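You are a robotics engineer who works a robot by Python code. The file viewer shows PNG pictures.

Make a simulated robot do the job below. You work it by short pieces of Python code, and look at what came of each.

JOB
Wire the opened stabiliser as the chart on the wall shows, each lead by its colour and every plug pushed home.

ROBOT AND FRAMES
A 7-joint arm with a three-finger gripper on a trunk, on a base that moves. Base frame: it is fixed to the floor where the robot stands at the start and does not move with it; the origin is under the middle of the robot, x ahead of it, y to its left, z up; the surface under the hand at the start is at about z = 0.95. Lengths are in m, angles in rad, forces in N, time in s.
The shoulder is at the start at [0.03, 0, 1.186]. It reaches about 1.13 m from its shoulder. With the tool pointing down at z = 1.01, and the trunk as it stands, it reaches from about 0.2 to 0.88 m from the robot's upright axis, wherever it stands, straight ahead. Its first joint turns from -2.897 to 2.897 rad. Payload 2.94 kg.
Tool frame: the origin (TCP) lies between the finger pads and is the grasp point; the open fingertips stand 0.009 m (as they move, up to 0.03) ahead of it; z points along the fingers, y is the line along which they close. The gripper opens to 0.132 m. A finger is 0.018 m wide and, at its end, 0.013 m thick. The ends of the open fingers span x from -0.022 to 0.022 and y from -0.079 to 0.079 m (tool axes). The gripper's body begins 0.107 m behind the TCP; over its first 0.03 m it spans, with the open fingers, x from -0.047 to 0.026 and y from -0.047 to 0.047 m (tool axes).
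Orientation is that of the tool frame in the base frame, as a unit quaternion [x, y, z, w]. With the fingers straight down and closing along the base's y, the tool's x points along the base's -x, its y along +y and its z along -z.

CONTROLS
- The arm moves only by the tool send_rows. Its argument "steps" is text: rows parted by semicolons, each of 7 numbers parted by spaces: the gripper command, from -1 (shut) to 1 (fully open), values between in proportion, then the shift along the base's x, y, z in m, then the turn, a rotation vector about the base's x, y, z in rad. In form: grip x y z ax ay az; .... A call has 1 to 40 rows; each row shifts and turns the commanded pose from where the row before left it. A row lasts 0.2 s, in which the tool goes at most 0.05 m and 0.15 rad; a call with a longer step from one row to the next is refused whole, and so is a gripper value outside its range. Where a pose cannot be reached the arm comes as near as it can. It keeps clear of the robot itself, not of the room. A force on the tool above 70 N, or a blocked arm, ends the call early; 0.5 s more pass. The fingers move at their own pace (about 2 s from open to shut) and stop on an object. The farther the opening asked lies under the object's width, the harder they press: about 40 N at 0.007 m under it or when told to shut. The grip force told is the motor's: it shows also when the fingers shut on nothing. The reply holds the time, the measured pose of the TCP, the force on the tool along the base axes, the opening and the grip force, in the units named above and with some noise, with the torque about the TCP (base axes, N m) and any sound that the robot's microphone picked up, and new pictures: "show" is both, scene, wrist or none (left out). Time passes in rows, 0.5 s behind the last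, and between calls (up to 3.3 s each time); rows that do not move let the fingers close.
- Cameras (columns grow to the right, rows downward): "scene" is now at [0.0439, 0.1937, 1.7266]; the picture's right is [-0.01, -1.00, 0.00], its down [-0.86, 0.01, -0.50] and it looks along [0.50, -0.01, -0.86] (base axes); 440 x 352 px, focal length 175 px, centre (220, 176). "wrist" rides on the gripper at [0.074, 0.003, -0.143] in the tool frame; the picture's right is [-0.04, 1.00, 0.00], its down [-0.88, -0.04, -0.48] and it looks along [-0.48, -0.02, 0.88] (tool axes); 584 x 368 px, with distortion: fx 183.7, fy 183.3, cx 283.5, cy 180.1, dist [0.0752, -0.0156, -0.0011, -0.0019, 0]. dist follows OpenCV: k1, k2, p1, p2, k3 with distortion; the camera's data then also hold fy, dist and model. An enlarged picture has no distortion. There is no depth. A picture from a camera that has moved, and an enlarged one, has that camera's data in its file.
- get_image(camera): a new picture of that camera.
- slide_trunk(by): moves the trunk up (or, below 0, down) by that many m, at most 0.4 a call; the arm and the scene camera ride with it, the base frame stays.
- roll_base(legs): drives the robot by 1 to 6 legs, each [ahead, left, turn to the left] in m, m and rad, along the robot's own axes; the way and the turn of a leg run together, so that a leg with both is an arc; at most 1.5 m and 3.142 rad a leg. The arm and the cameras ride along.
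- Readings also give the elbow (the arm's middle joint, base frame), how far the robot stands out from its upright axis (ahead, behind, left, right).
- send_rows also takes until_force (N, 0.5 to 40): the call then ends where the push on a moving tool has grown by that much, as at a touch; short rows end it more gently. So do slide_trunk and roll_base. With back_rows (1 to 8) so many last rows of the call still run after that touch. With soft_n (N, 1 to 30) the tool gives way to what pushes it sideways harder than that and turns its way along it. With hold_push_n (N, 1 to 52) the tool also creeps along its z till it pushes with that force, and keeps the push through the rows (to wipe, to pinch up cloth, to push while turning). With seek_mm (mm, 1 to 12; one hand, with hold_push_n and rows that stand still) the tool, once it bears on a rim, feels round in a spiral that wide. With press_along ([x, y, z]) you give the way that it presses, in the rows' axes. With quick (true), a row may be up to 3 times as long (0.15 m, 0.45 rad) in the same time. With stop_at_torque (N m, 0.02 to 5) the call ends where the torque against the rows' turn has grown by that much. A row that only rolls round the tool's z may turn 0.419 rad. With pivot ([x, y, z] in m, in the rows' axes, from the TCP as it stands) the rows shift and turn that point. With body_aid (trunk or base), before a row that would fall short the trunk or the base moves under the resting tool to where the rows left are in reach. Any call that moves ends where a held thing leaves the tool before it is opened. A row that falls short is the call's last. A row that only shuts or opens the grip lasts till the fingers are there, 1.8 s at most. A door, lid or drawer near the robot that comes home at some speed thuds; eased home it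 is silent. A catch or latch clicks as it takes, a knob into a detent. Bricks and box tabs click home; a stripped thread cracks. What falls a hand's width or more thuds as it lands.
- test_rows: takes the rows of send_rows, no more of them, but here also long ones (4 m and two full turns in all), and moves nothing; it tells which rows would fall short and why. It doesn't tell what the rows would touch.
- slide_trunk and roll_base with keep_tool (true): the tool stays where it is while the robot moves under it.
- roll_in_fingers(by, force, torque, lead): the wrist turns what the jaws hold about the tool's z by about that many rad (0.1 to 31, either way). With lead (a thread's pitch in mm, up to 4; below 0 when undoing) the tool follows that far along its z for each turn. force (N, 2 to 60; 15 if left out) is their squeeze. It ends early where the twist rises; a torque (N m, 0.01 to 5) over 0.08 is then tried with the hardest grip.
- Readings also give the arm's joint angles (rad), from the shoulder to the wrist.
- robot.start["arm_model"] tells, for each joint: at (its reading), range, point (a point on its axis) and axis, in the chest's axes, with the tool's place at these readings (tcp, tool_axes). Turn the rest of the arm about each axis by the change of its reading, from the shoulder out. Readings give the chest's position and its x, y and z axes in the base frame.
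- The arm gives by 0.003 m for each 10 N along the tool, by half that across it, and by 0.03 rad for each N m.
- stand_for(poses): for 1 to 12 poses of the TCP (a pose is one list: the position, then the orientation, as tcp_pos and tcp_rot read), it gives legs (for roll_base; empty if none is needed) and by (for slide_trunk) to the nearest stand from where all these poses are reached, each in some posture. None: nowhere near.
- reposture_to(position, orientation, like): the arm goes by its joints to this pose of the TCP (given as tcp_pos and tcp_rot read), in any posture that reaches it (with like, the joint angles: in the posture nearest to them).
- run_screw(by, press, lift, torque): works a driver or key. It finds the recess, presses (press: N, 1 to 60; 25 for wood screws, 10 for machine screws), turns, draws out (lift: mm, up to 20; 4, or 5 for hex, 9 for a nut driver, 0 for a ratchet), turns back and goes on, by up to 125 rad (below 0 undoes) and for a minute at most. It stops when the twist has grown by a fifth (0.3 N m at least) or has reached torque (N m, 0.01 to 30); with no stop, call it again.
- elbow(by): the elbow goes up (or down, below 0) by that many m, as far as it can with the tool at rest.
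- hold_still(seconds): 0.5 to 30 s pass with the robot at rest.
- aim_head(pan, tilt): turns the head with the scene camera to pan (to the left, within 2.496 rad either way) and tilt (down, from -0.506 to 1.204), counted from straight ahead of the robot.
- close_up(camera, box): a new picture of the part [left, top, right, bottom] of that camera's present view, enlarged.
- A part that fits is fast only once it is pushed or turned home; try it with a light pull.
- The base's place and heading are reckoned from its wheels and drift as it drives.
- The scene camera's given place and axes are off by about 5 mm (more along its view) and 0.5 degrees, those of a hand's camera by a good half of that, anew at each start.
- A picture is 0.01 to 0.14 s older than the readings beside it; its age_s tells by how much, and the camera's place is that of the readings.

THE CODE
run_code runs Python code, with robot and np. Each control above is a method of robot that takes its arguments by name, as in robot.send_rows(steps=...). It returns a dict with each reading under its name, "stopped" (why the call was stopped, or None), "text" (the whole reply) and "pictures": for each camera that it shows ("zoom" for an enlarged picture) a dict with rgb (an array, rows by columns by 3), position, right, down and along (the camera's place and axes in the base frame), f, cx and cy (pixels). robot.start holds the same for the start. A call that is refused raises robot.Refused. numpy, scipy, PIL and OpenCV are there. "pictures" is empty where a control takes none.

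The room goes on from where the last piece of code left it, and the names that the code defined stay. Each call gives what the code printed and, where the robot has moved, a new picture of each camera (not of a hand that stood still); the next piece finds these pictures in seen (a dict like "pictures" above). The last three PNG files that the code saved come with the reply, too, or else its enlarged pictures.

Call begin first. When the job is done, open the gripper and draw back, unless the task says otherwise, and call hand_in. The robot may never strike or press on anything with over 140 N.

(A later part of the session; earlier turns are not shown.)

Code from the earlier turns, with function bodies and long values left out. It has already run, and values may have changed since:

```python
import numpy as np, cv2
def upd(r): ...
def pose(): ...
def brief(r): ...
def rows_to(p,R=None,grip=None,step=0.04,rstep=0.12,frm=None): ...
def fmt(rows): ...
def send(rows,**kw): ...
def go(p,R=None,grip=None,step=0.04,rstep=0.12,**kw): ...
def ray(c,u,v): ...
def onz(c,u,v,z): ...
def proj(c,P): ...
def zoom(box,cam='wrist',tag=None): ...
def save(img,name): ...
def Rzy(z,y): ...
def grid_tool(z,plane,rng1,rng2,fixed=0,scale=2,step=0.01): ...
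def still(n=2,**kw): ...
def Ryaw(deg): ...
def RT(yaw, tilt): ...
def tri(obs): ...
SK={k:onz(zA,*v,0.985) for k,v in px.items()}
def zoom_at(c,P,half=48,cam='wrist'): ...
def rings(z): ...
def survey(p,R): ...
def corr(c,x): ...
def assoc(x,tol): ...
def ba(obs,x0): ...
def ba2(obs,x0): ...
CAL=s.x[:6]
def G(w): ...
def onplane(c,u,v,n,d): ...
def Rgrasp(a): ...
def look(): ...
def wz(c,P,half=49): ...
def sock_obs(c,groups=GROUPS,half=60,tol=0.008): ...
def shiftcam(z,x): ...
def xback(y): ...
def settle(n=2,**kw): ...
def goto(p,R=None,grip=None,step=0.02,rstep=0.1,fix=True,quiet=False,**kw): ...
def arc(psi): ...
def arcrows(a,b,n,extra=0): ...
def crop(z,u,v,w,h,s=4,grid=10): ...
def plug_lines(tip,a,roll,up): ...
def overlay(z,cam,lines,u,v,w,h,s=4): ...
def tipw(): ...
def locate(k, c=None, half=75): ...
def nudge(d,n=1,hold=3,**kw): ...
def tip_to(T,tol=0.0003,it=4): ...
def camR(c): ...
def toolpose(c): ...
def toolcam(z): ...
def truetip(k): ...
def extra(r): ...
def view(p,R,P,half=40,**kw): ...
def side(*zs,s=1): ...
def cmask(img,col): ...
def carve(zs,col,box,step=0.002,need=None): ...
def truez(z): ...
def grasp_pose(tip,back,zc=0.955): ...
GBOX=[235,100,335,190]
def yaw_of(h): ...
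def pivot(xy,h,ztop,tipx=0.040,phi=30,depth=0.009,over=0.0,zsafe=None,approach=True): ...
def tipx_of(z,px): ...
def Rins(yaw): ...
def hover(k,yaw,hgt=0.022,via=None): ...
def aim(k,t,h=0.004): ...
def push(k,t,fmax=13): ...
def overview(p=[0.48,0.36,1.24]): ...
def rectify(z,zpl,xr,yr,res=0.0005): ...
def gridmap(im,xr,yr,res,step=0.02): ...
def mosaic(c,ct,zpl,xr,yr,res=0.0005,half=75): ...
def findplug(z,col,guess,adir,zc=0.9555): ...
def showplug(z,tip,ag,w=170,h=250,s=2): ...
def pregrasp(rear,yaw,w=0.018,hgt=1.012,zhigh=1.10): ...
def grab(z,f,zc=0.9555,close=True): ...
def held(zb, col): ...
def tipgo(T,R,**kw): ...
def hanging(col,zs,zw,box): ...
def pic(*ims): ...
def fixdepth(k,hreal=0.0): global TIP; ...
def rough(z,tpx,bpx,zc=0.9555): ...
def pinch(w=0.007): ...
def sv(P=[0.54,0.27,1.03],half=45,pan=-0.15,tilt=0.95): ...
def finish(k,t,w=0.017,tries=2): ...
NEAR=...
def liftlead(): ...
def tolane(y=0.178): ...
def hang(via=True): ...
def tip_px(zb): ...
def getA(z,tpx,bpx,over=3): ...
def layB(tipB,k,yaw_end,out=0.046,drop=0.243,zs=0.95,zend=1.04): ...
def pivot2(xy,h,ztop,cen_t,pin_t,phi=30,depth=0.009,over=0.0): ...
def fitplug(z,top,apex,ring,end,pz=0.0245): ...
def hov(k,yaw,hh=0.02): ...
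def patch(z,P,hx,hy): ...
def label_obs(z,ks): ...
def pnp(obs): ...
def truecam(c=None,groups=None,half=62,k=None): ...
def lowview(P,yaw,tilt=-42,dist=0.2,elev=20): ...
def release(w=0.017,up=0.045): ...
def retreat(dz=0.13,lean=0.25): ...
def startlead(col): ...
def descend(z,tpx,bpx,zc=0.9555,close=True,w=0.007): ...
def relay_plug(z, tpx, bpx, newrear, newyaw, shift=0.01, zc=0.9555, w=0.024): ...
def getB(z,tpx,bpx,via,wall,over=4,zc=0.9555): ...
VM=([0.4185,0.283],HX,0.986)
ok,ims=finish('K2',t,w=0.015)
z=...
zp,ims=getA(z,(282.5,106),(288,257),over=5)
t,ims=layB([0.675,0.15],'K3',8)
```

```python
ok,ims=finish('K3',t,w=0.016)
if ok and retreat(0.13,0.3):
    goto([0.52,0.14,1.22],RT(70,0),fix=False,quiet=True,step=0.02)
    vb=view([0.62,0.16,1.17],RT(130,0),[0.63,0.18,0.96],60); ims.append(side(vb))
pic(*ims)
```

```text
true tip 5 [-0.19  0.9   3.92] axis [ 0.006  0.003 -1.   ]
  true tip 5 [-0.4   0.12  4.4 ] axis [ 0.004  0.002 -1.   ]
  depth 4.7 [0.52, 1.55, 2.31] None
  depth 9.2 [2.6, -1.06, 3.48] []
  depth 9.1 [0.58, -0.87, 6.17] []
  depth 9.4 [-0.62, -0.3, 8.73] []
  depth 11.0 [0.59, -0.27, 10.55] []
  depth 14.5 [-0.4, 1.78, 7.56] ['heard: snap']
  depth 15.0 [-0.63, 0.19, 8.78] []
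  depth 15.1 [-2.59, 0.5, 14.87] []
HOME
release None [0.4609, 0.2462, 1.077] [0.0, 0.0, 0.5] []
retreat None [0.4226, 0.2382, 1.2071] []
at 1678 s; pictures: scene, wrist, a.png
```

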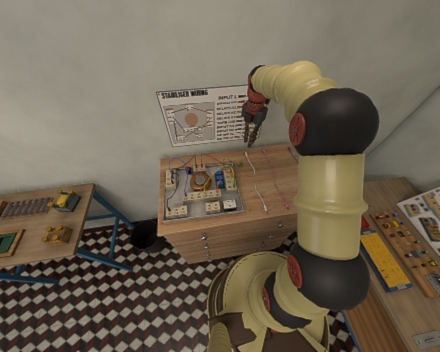

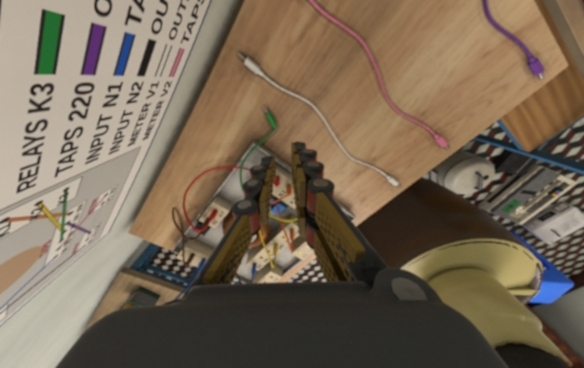

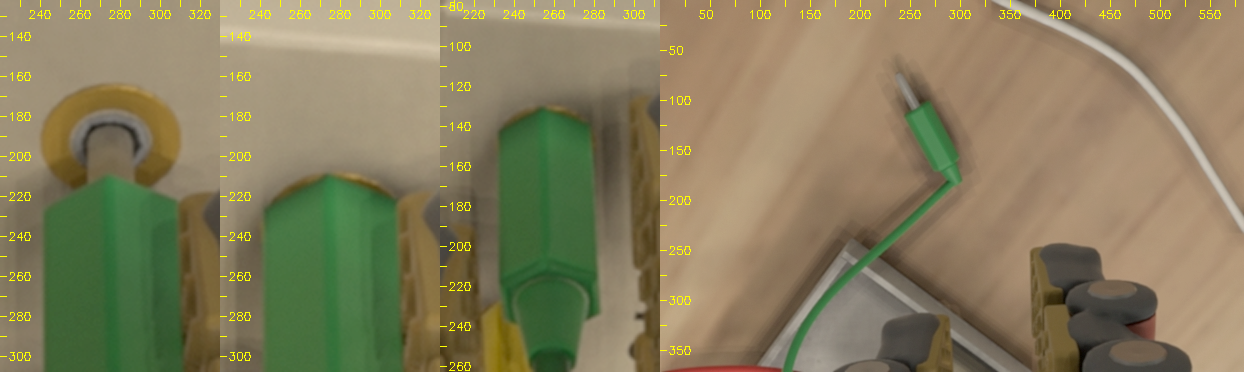

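```python
rear,yw,ag=rough(vb,(237,72),(297,182)); print(rear)
z=pregrasp(rear,yw,w=0.020,hgt=1.014,zhigh=1.14)
f=findplug(z,'green',rear+ag*0.012,ag)
ims=[showplug(z,f[0],f[1],w=240,h=300,s=2)]
if f and 0.023<f[2]<0.027 and abs(yaw_of(f[1])-yw)<5:
    q=proj(z,[f[0],f[0]-f[1]*0.046])
    za,z=relay_plug(z,q[0],q[1],[rear[0]-0.005,0.168],85)
    ims.append(crop(za,280,200,200,260,2))
    if z: ims.append(crop(z,285,200,240,300,2))
pic(*ims)
```

```text
tip [0.6685 0.1601 0.9555] len 0.0451 yaw 155.8
[0.63381556 0.17566741 0.9555    ]
body [0.6446 0.1721] len 24.9 wid 10.2 yaw 154.4
len 0.046 d [ 0.0087 -0.0031 -0.0336] rv [ 0.001  0.005 -0.027]
touch True [0.6409, 0.1731, 0.9791] 0.9787
w 0.0114 16.7
True [0.6284, 0.1605, 0.9808]
at 1702 s; pictures: scene, wrist, a.png
```

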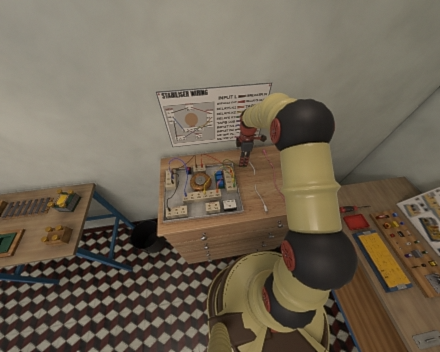

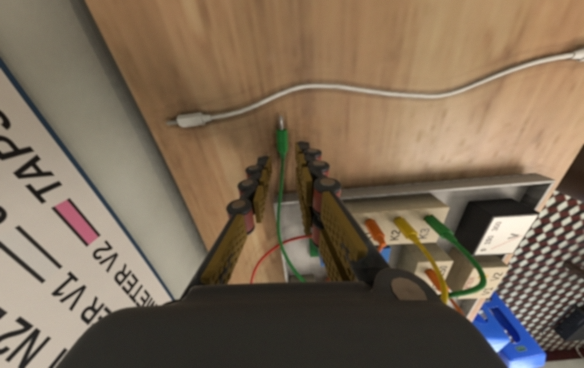

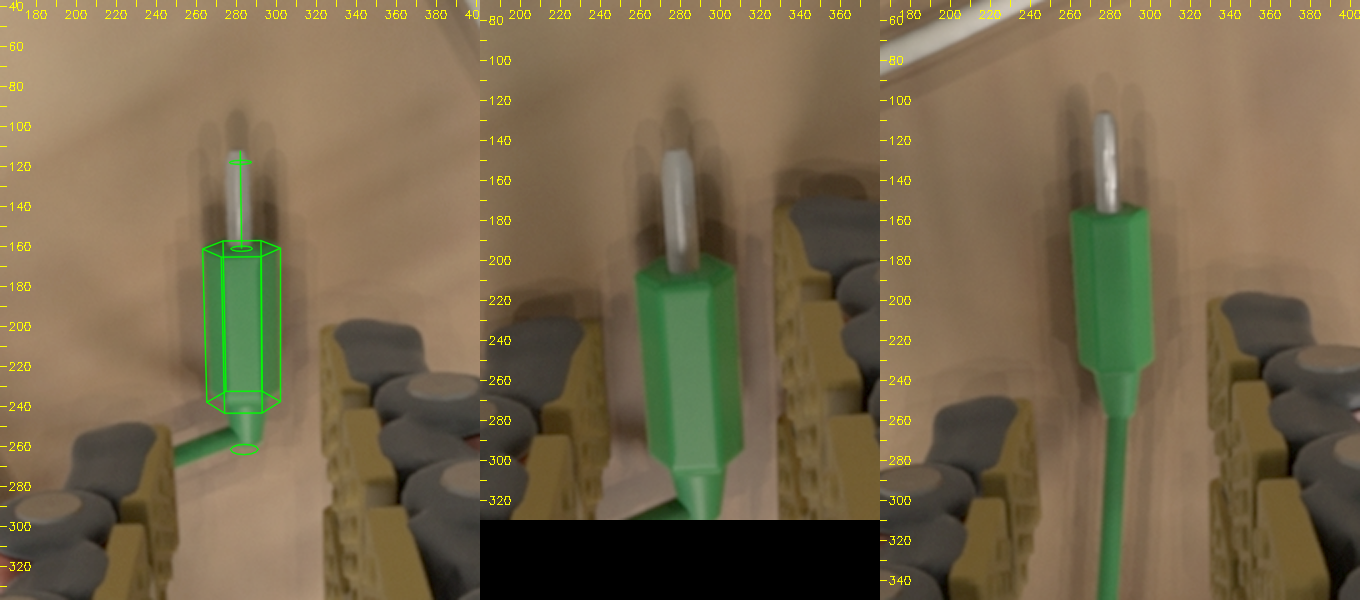

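```python
za,zb=descend(z,(276.5,105),(285,258)); ims=[crop(za,280,190,140,260,2)]
if zb:
    ims.append(crop(zb,280,190,140,260,2)); v=tip_px(zb); tx=tipx_of(zb,(275.5,v)) if v else None; print(v,tx)
    for p,R in [([0.62,0.12,1.08],RT(95,0)),([0.52,0.04,1.10],RT(90,0)),([0.36,0.10,1.06],RT(50,-10)),([0.35,0.20,1.06],RT(20,-20))]:
        r=goto(p,R,fix=False,quiet=True,step=0.005,until_force=3)
        if r['stopped']: break
    ims.append(sv([0.48,0.25,1.03],50)['rgb'])
pic(*ims)
```

```text
len 0.0457 d [ 0.0003 -0.002  -0.0286] rv [ 0.003 -0.003  0.013]
touch True [0.6288, 0.1684, 0.98] 0.9798
t 1710.4 pos [0.6295, 0.1692, 0.9992] rot [-0.678, 0.735, 0.0, -0.004] F [-0.6, 0.4, 0.1] T [0.01, -0.02, 0.01] w 0.0118 ff 19.6 stop None
103 0.03825805036231871
at 1737 s; pictures: scene, wrist, a.png
```

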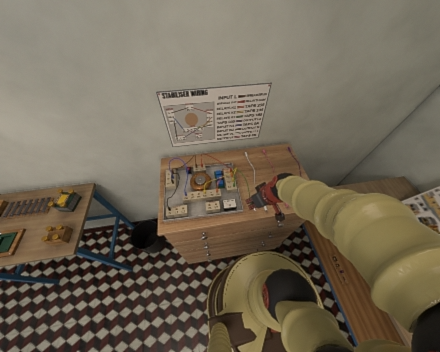

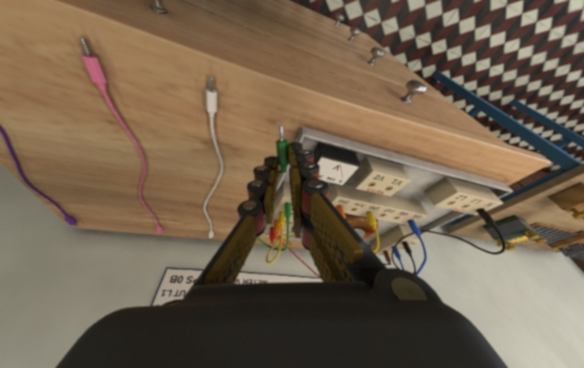

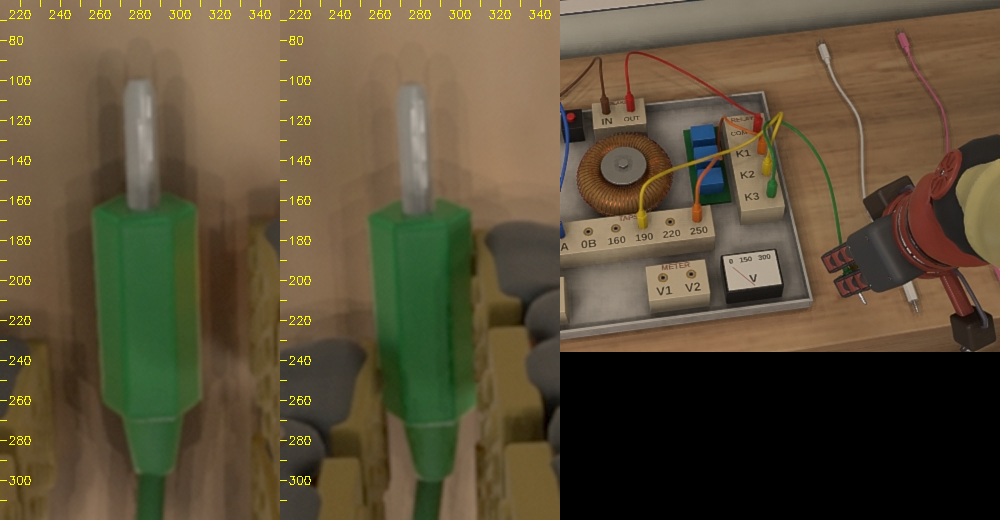

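```python
s1=sv([0.51,0.235,1.06],15)
z1=corr(zoom([250,190,320,280]),CAL)
pic(cv2.resize(s1['rgb'],None,fx=1.6,fy=1.6),cv2.resize(z1['rgb'],None,fx=1.5,fy=1.5))
```

```text
at 1738 s; pictures: scene, wrist, a.png
```

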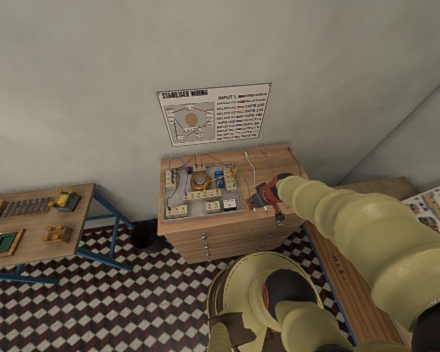

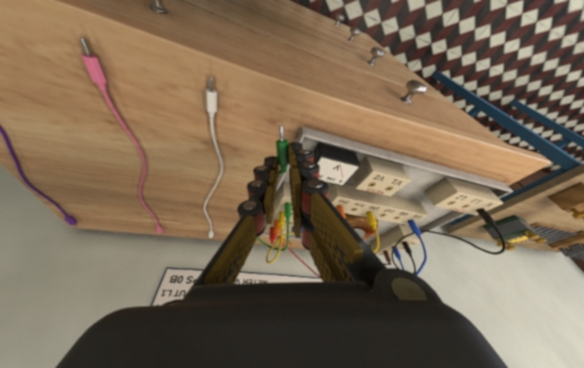

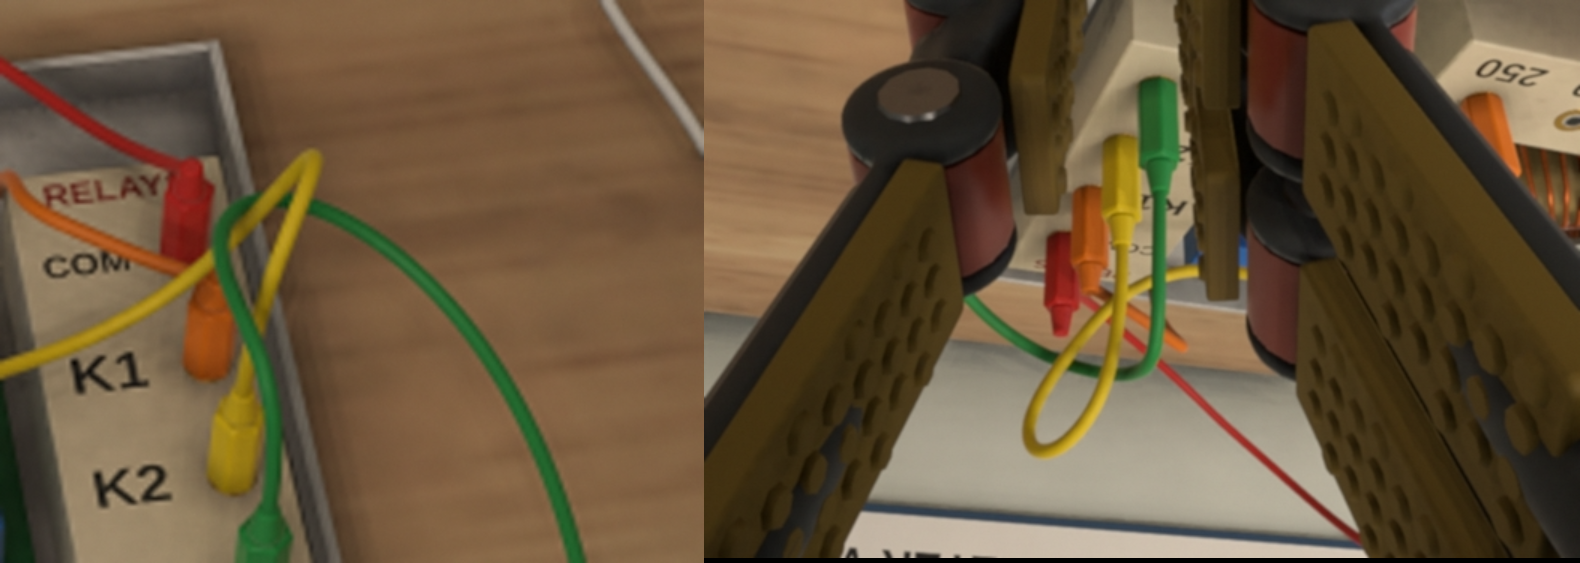

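```python
for p,R in [([0.45,0.17,1.14],RT(20,-15)),([0.53,0.22,1.24],RT(10,-10)),([0.50,0.27,1.325],RT(0,-10))]:
    r=goto(p,R,fix=False,quiet=True,step=0.005,until_force=3)
    if r['stopped']: break
s1=sv([0.50,0.27,1.10],45)
pic(cv2.resize(s1['rgb'],None,fx=1.5,fy=1.5))
```

```text
at 1758 s; pictures: scene, wrist, a.png
```

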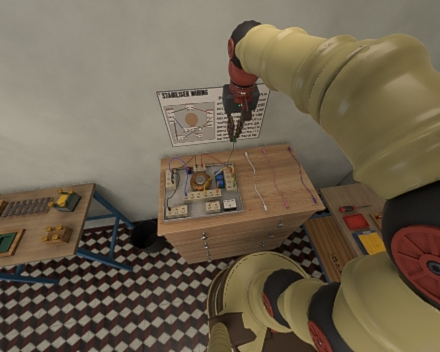

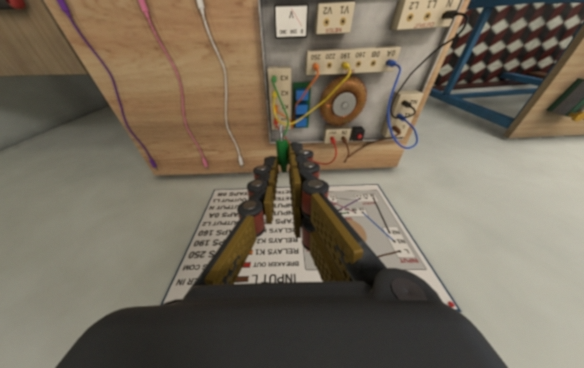

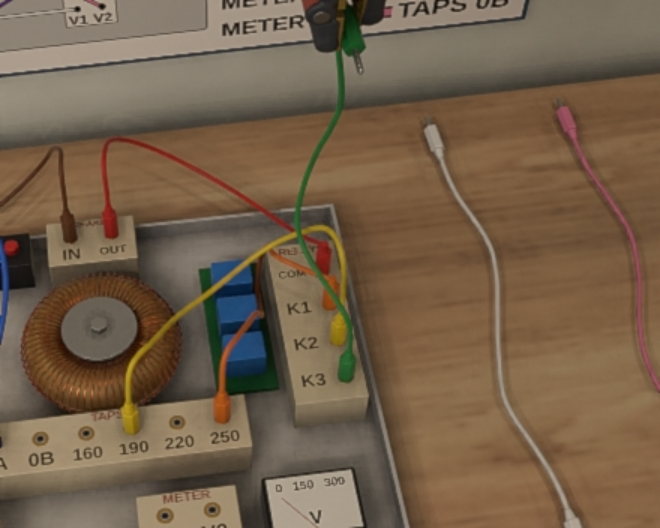

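```python
zb=corr(zoom(GBOX),CAL); v=tip_px(zb); print(v)
for p,R in [([0.38,0.22,1.24],RT(0,-15)),([0.33,0.20,1.12],RT(10,-25)),([0.40,0.25,1.07],RT(5,-30))]:
    r=goto(p,R,fix=False,quiet=True,step=0.007,until_force=3)
zp=pivot(*VM,tipx=0.0383,depth=0.008,over=7)
pic(crop(zb,280,190,140,260,2),crop(zp,258,170,110,200))
```

```text
102
end of arc [4.2, 0.07, 1.02] 0.0099 15.6
t 1788.4 pos [0.4143, 0.2851, 1.0667] rot [-0.01, 0.966, 0.002, 0.258] F [0.4, 0.2, 0.1] T [-0.01, -0.01, -0.03] w 0.0099 ff 15.9 stop None
at 1788 s; pictures: scene, wrist, a.png
```

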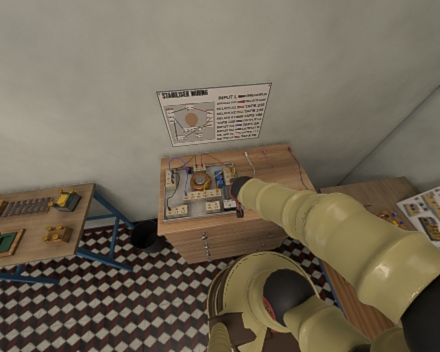

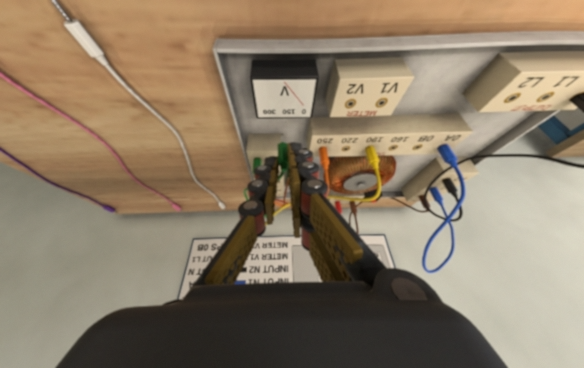

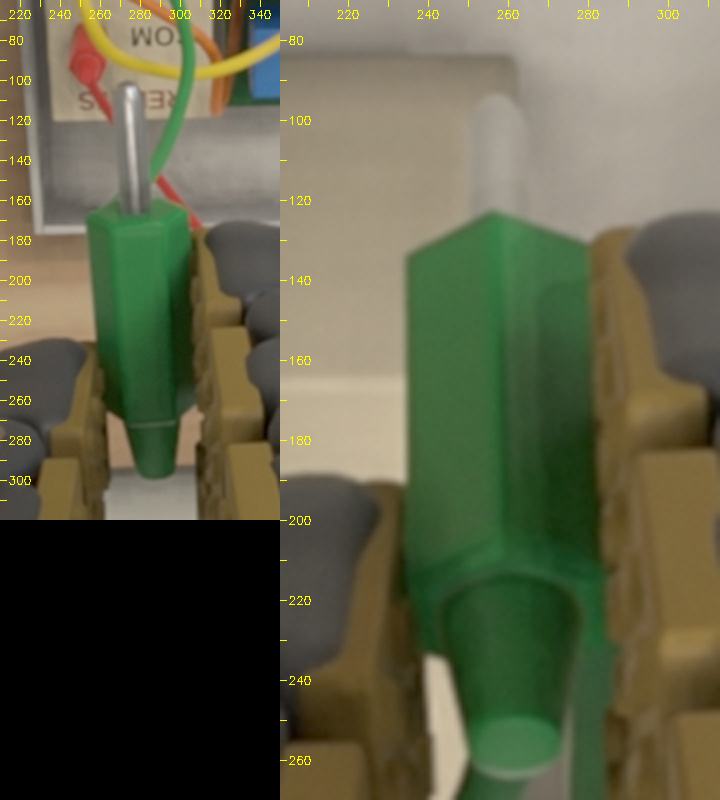

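```python
TIP,a=fitplug(zp,(257,93.5),(256.5,122.5),(260.5,226),(261.5,256.5),pz=0.0237)
print(TIP,a)
print(pose())
```

```text
pinch [ 5.6 -0.9 23.8] alpha [27.3 -0.6] tip [21.2 -1.2 54. ] res 0.6
[ 0.02116183 -0.00120589  0.05401372] [ 0.45790589 -0.0101665   0.88894254]
(array([0.4143, 0.2851, 1.0667]), Rotation.from_matrix(array([[-0.86664853, -0.02035558,  0.49850374],
                            [-0.01829122,  0.99979196,  0.00902559],
                            [-0.49858375, -0.00129623, -0.86684056]])))
at 1788 s; pictures: none, as the robot has not moved
```

```python
print(SK)
r=tipgo([0.435,0.29,1.09],Rins(0),step=0.008,until_force=3)
r=tipgo([0.43,0.38,1.10],Rins(0),step=0.008,until_force=3); print(r['stopped'])
z1=sv([0.48,0.36,1.0],70)
z2=corr(zoom([100,0,480,300]),CAL)
pic(z1['rgb'] if isinstance(z1,dict) else z1, z2['rgb'])
```

```text
{'250': array([0.46536687, 0.33522862, 0.99      ]), '220': array([0.46584788, 0.36515017, 0.99      ]), '190': array([0.46633511, 0.39508149, 0.99      ]), '160': array([0.46682551, 0.42500117, 0.99      ]), '0B': array([0.46731493, 0.45494564, 0.99      ]), '0A': array([0.46780307, 0.48488175, 0.99      ]), 'V2': array([0.39976153, 0.35127276, 0.99      ]), 'V1': array([0.40025167, 0.38119354, 0.99      ]), 'L2': array([0.4022228 , 0.50092058, 0.99      ]), 'L1': array([0.40271343, 0.53084777, 0.99      ]), 'N': array([0.40321567, 0.56077909, 0.99      ]), 'COM': array([0.57368249, 0.24663474, 0.99      ]), 'K1': array([0.54376842, 0.24713459, 0.99      ]), 'OUT': array([0.62999863, 0.39236329, 0.99      ]), 'IN': array([0.63047813, 0.42231138, 0.99      ]), 'L': array([0.60850899, 0.54544525, 0.99      ]), 'N1': array([0.5785695 , 0.54594691, 0.99      ]), 'N2': array([0.54867281, 0.54642799, 0.99      ]), 'K2': array([0.51382411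, 0.24761538, 0.99      ]), 'K3': array([0.4838961 , 0.24811892, 0.99      ])}
None
at 1798 s; pictures: scene, wrist, a.png
```

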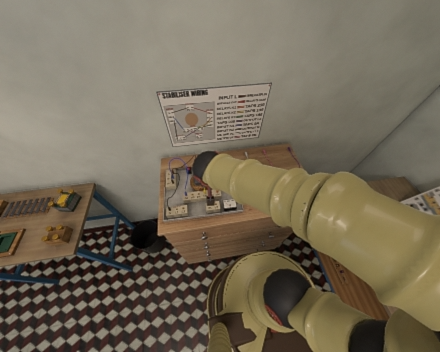

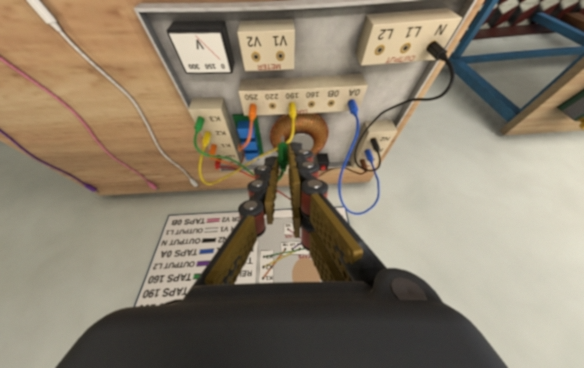

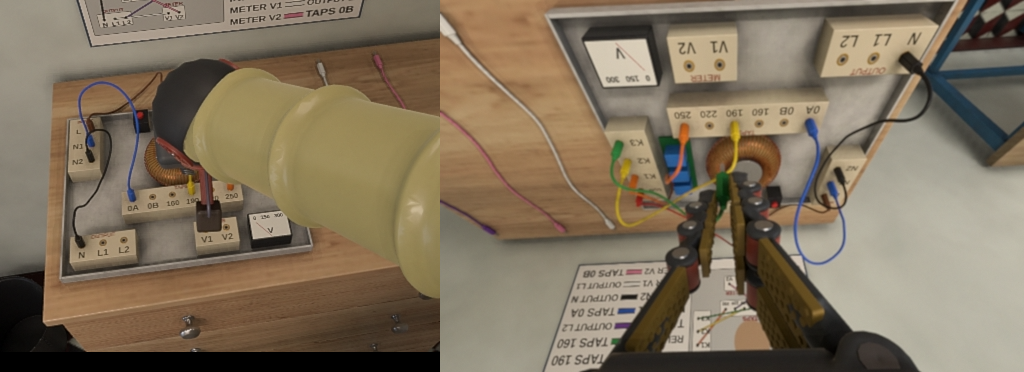

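```python
r=tipgo([0.43,0.47,1.08],Rins(0),step=0.008,until_force=2.5); print(r['stopped'])
z1=sv([0.48,0.38,1.0],60)
z2=corr(zoom([120,20,440,280]),CAL)
pic(z1['rgb'] if isinstance(z1,dict) else z1, z2['rgb'])
```

```text
None
at 1804 s; pictures: scene, wrist, a.png
```

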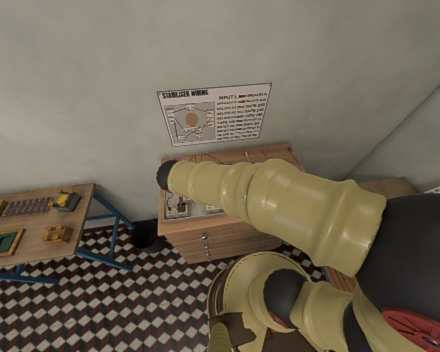

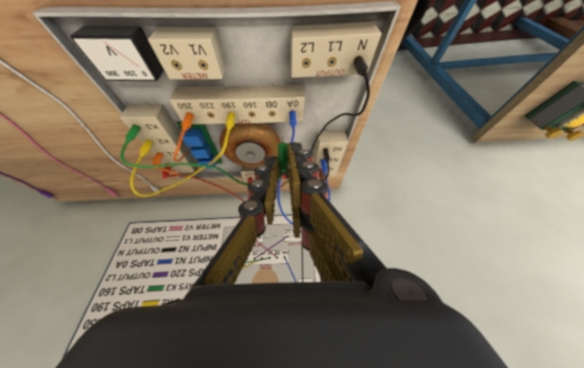

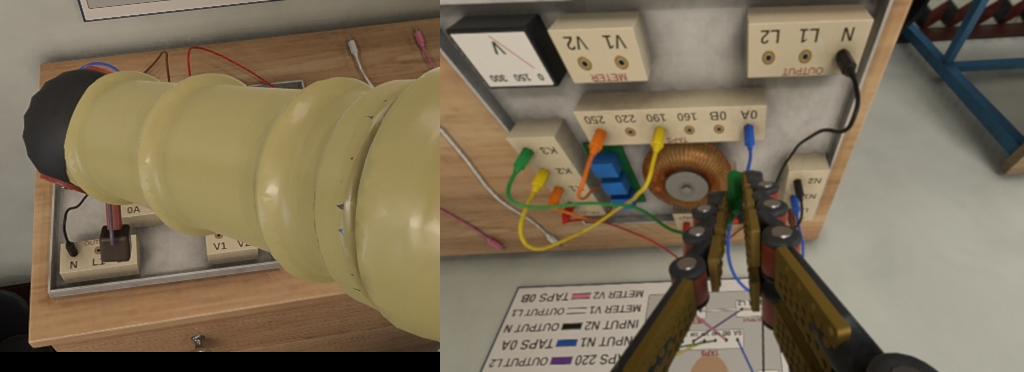

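```python
r=tipgo([0.425,0.465,1.04],Rins(0),step=0.008,until_force=2.5); print(r['stopped'])
r=tipgo([0.425,0.455,1.005],Rins(0),step=0.006,until_force=2.5); print(r['stopped'])
z1=sv([0.48,0.38,1.0],60)
z2=corr(zoom([60,20,440,300]),CAL)
pic(z1['rgb'] if isinstance(z1,dict) else z1, z2['rgb'])
```

```text
None
None
at 1810 s; pictures: scene, wrist, a.png
```

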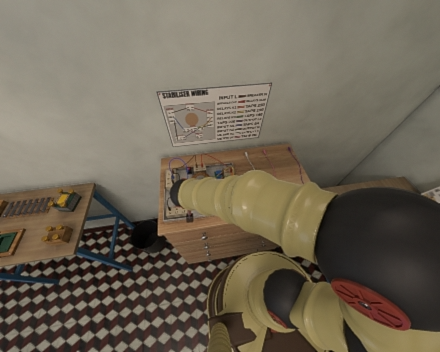

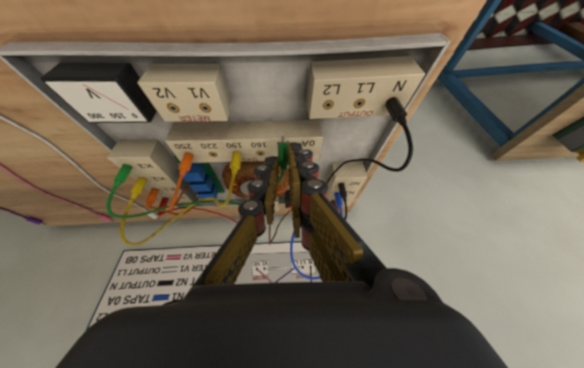

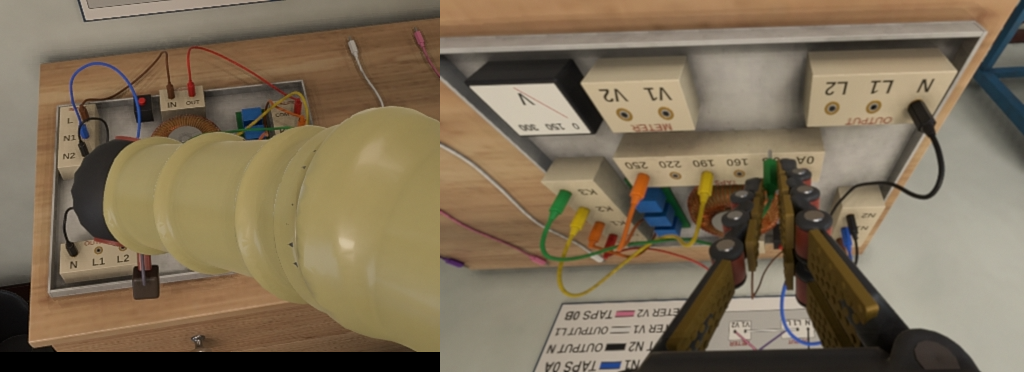

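```python
z1=sv([0.50,0.31,1.06],25)
z2=corr(zoom([90,120,310,260]),CAL)
print(type(z1), z2['rgb'].shape)
pic(z1['rgb'], z2['rgb'])
```

```text
<class 'dict'> (372, 584, 3)
at 1811 s; pictures: scene, wrist, a.png
```

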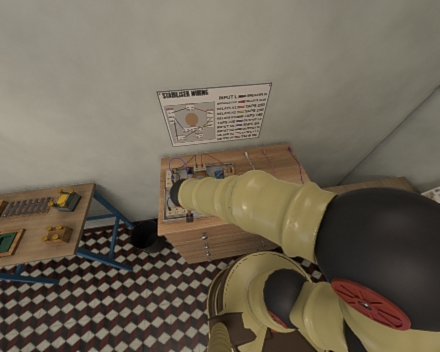

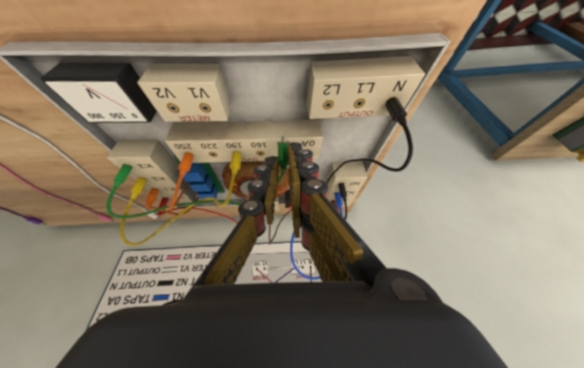

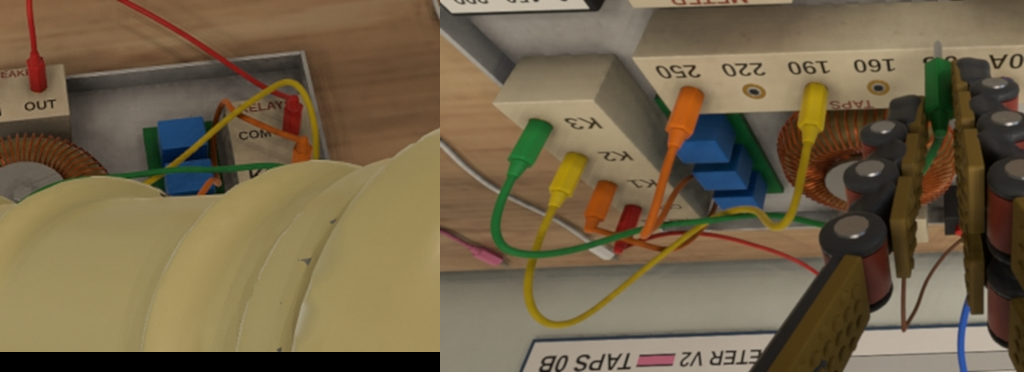

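```python
r=tipgo([0.445,0.44,1.015],Rins(0),step=0.006,until_force=2.5); print(r['stopped'])
t,ims=hov('160',0); print(t); pic(*ims)
```

```text
None
  true tip 17 [-0.78 -0.87 20.17] axis [-0.007  0.006 -1.   ]
[0.46604326 0.42413461 1.01017326]
at 1816 s; pictures: scene, wrist, a.png
```

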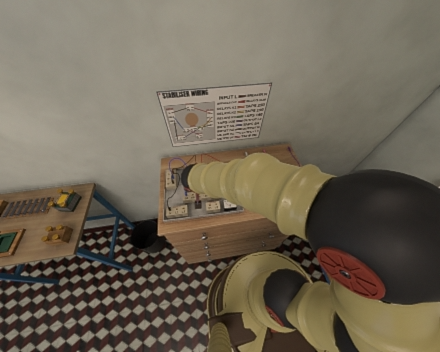

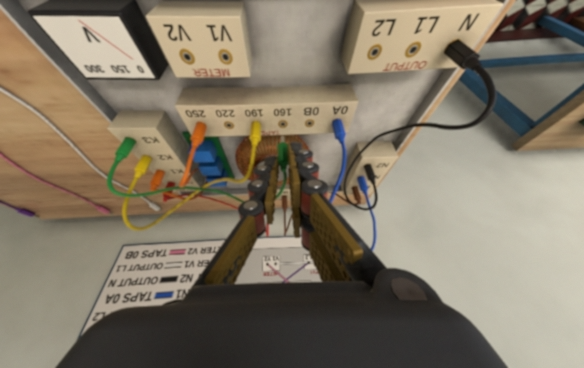

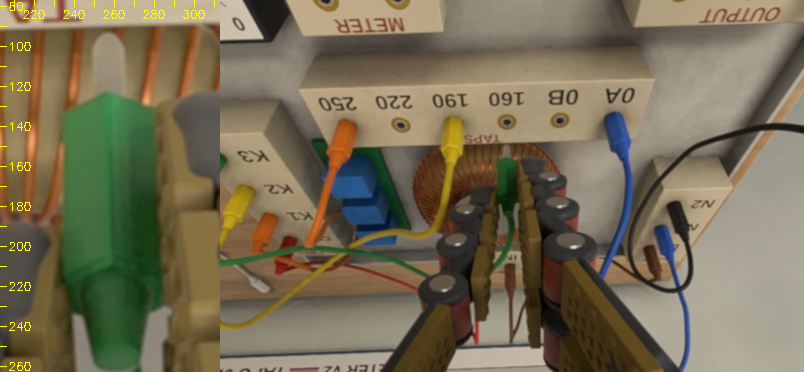

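```python
ok,ims=finish('160',t,w=0.015); pic(*ims)
```

```text
true tip 16 [0.14 0.77 3.44] axis [-0.008  0.005 -1.   ]
  true tip 16 [-0.06  0.01  3.68] axis [-0.008  0.005 -1.   ]
  depth 3.9 [1.05, 2.23, 2.51] None
  depth 7.9 [0.44, 2.4, 3.71] []
  depth 9.8 [-0.65, 0.0, 8.23] []
  depth 10.3 [-0.63, -0.46, 9.98] []
  depth 13.9 [1.36, 0.12, 7.18] ['heard: snap']
  depth 13.9 [-0.5, 0.02, 10.28] []
  depth 13.9 [-1.22, -0.89, 15.65] []
HOME
release None [0.4405, 0.4242, 1.0744] [0.0, 0.1, -0.1] []
at 1837 s; pictures: scene, wrist, a.png
```

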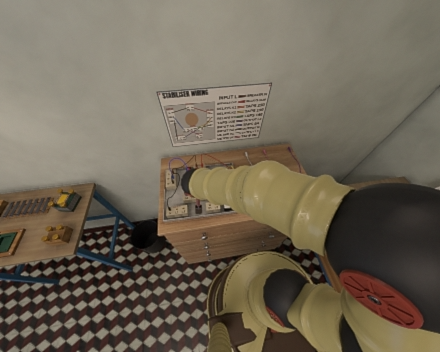

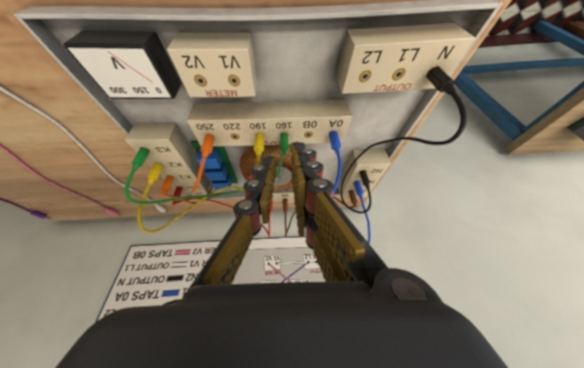

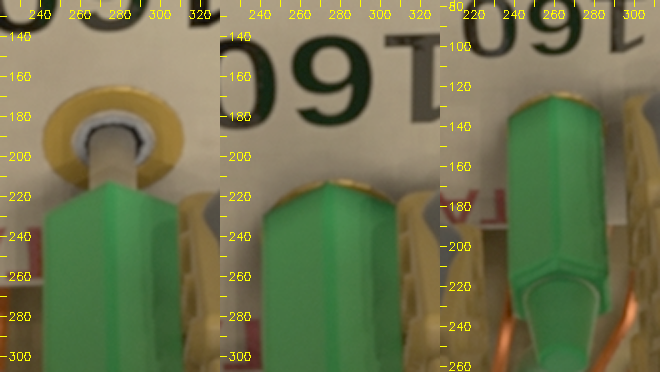

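```python
ok=retreat(0.13,0.2)
z2=corr(zoom([120,20,440,260]),CAL)
pic(z2['rgb'])
```

```text
retreat None [0.4138, 0.4243, 1.2032] []
at 1843 s; pictures: scene, wrist, a.png
```

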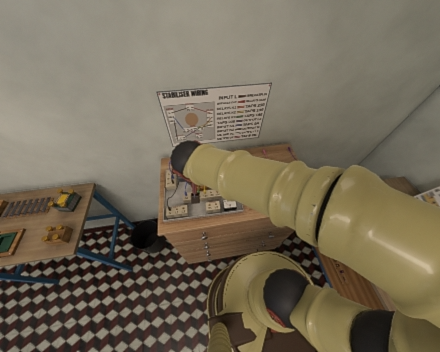

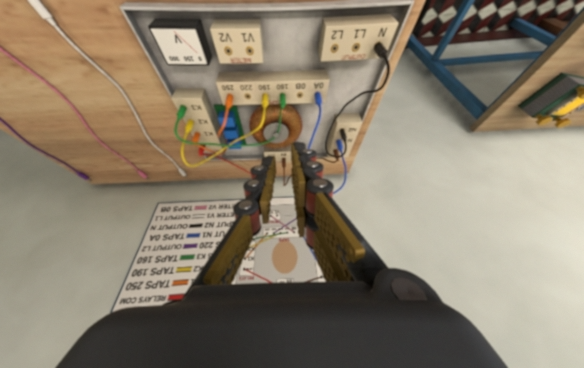

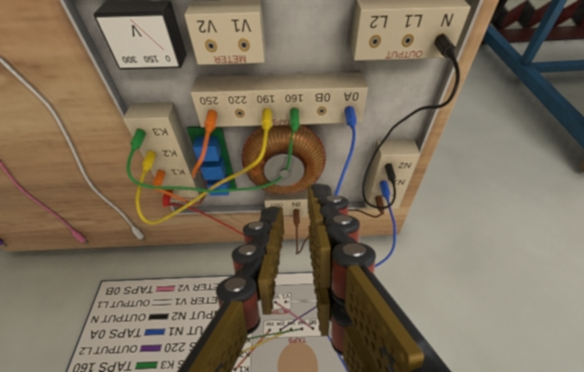

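```python
print(NEAR)
goto([0.41,0.30,1.22],RT(0,-15),fix=False,quiet=True,step=0.03)
z,f=startlead('pink'); print(f)
pic(crop(z,285,190,200,260,2))
```

```text
{'purple': array([ 0.36275855, -0.13670914,  0.9555    ]), 'yellow': array([ 0.36630757, -0.0958612 ,  0.9555    ]), 'black': array([ 0.36222819, -0.05656775,  0.9555    ]), 'red': array([ 0.36257657, -0.0232887 ,  0.9555    ]), 'pink': array([0.36417254, 0.0090982 , 0.9555    ]), 'green': array([0.36272486, 0.04384485, 0.9555    ]), 'brown': array([0.36023723, 0.07126324, 0.9555    ]), 'white': array([0.36079893, 0.1154268 , 0.9555    ])}
None
at 1852 s; pictures: scene, wrist, a.png
```

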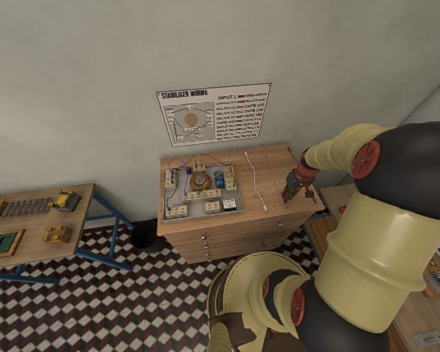

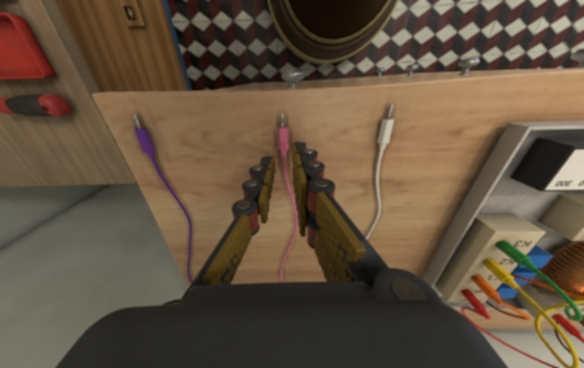

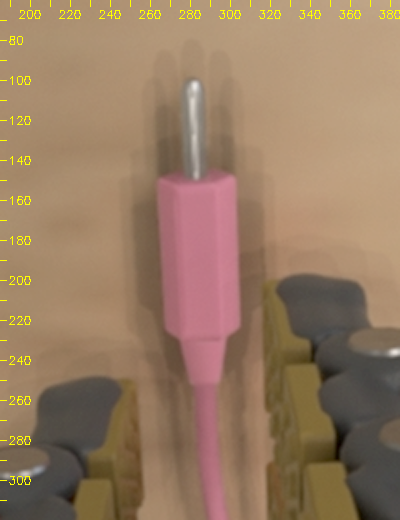

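```python
zp,ims=getA(z,(281.7,99),(288,251),over=4); pic(*ims)
```

```text
len 0.0458 d [-0.0025  0.0001 -0.0319] rv [0.005 0.007 0.002]
touch True [0.3775, 0.01, 0.9784] 0.9786
t 1860.8 pos [0.3756, 0.0122, 0.9987] rot [-0.001, 1.0, 0.003, -0.001] F [0.3, 0.1, -0.3] T [0.0, -0.03, -0.01] w 0.0118 ff 21.2 stop None
tip row 95 0.039894419819681275 0.0118
end of arc [2.08, -0.45, -0.5] 0.0105 18.2
t 1903.1 pos [0.416, 0.2836, 1.0677] rot [-0.008, 0.965, 0.005, 0.26] F [-0.1, 0.0, -0.3] T [0.01, 0.03, 0.02] w 0.0105 ff 17.5 stop None
at 1903 s; pictures: scene, wrist, a.png
```

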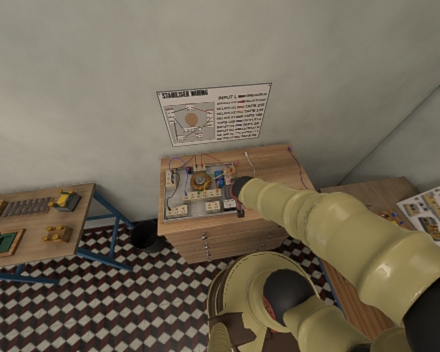

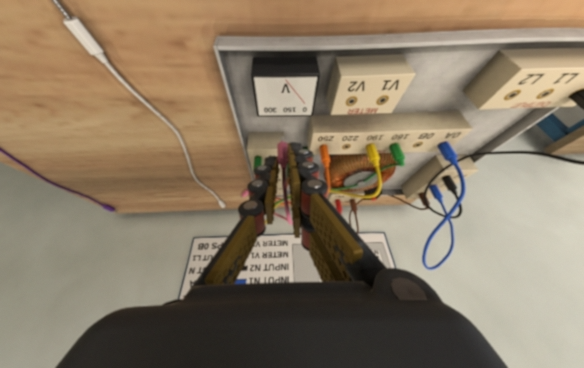

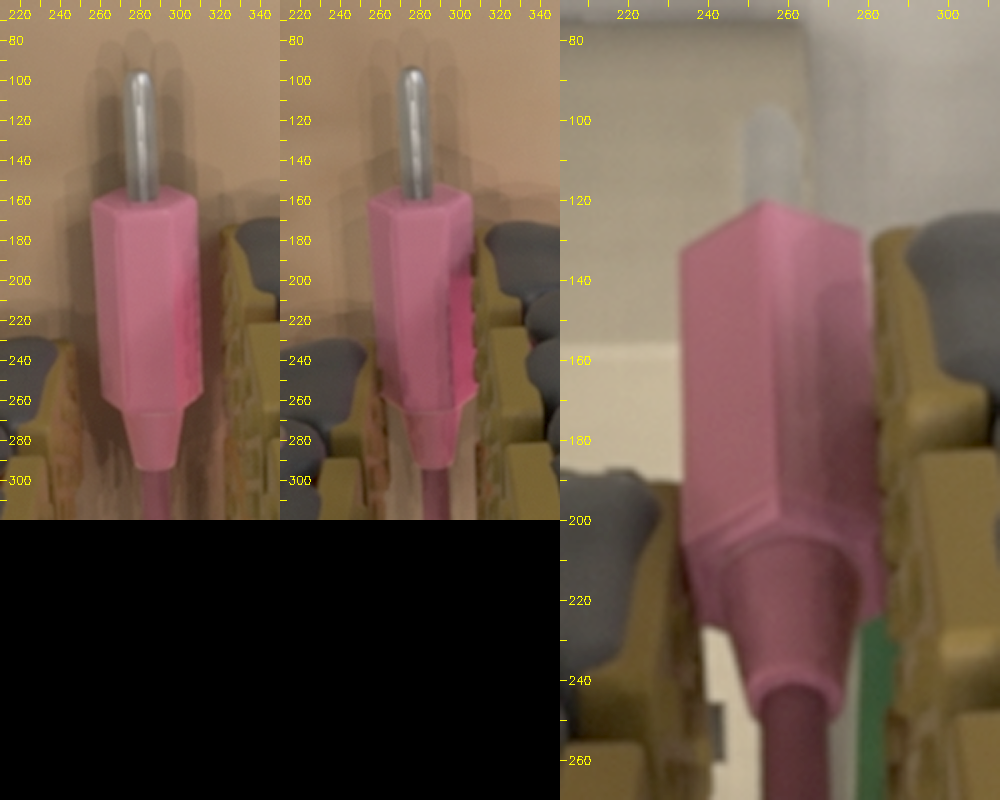

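```python
TIP,a=fitplug(zp,(256,95.5),(255,120),(260.5,219.5),(262,247))
hang()
t,ims=layB([0.41,0.165],'V2',0); pic(*ims)
```

```text
pinch [ 6.6 -0.8 24.6] alpha [23.4 -1.1] tip [20.2 -1.5 55.8] res 0.9
lay yaw -86.85390656196876 dist 0.18655392551640382
  true tip 8 [ 0.18 -0.4  20.56] axis [-0.    -0.001 -1.   ]
at 1938 s; pictures: scene, wrist, a.png
```

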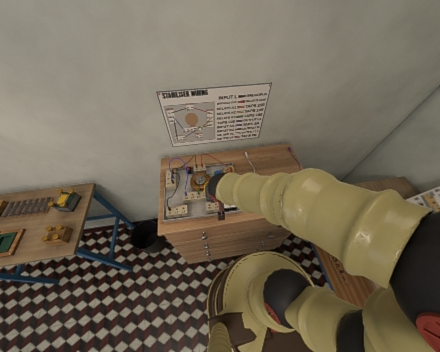

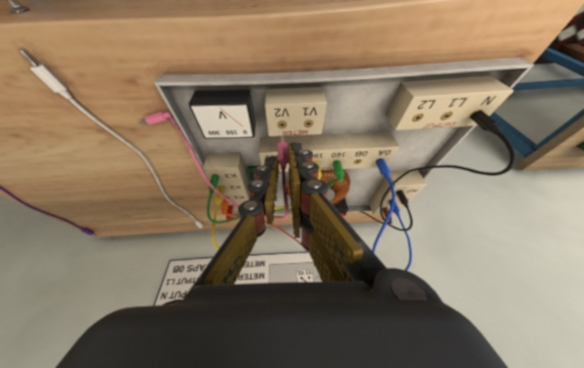

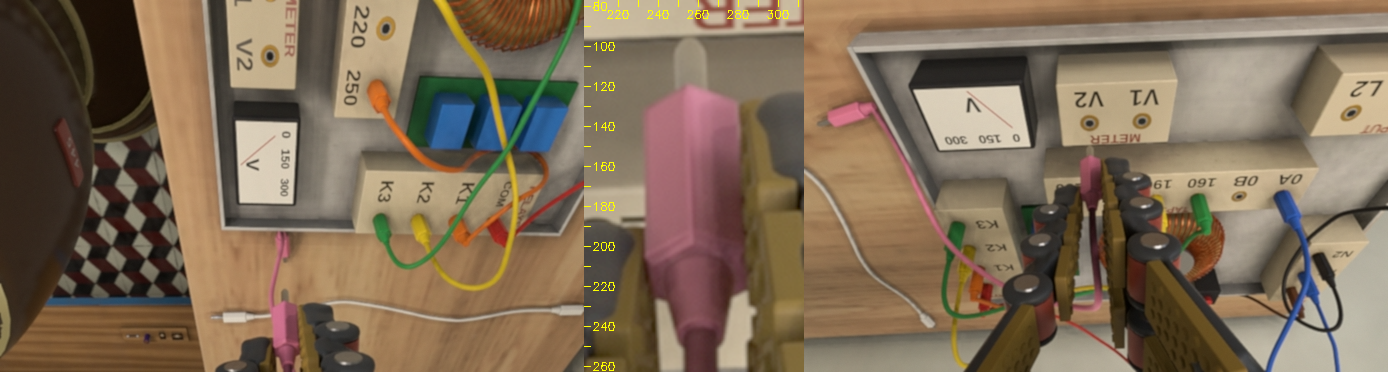

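```python
ok,ims=finish('V2',t,w=0.016)
if ok: retreat(0.13,0.2)
ims.append(corr(zoom([120,20,440,260]),CAL)['rgb']); pic(*ims)
```

```text
true tip 8 [ 0.15 -0.24  4.48] axis [ 0.    -0.001 -1.   ]
  depth 4.6 [0.25, 1.32, 2.87] None
  depth 9.5 [-0.76, 0.52, 4.71] []
  depth 10.7 [-1.13, -1.59, 6.95] []
  depth 10.3 [-1.05, -2.28, 10.13] []
  depth 13.0 [-0.61, -1.96, 7.66] []
  depth 13.6 [-0.44, -2.23, 7.78] ['heard: snap']
  depth 14.0 [-0.99, -0.73, 11.89] []
  depth 14.1 [-0.96, -2.75, 16.17] []
HOME
release None [0.3775, 0.3494, 1.0771] [0.2, -0.4, -0.4] []
retreat None [0.3524, 0.3518, 1.206] []
at 1964 s; pictures: scene, wrist, a.png
```

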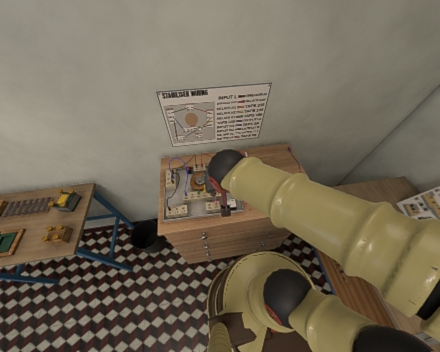

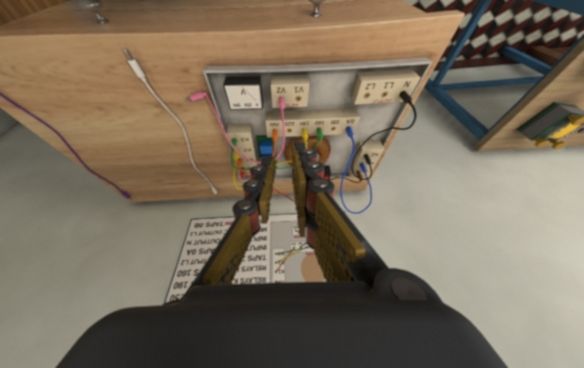

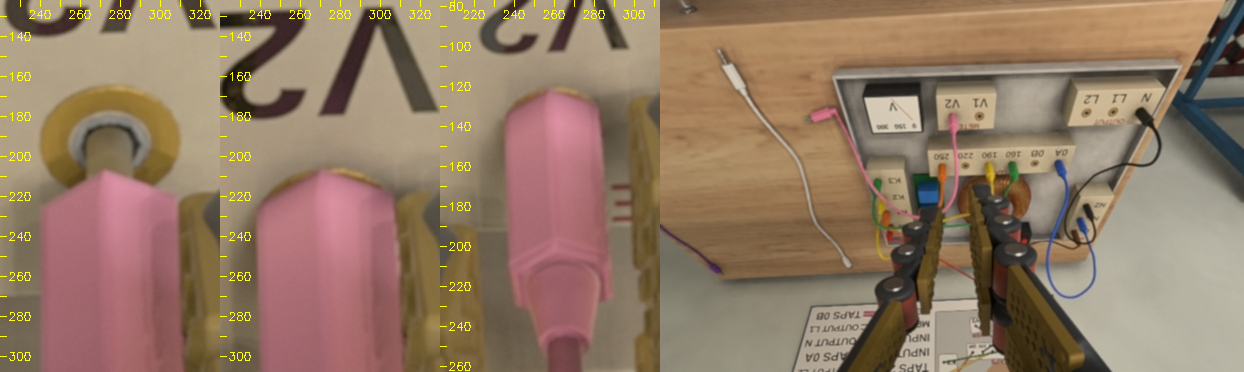

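```python
goto([0.38,0.25,1.24],RT(45,-10),fix=False,quiet=True,step=0.02)
vb=view([0.41,0.17,1.18],RT(90,0),[0.41,0.20,0.96],50)
z1=sv([0.41,0.25,1.0],35)
pic(vb['rgb'],z1['rgb'])
```

```text
at 1970 s; pictures: scene, wrist, a.png
```

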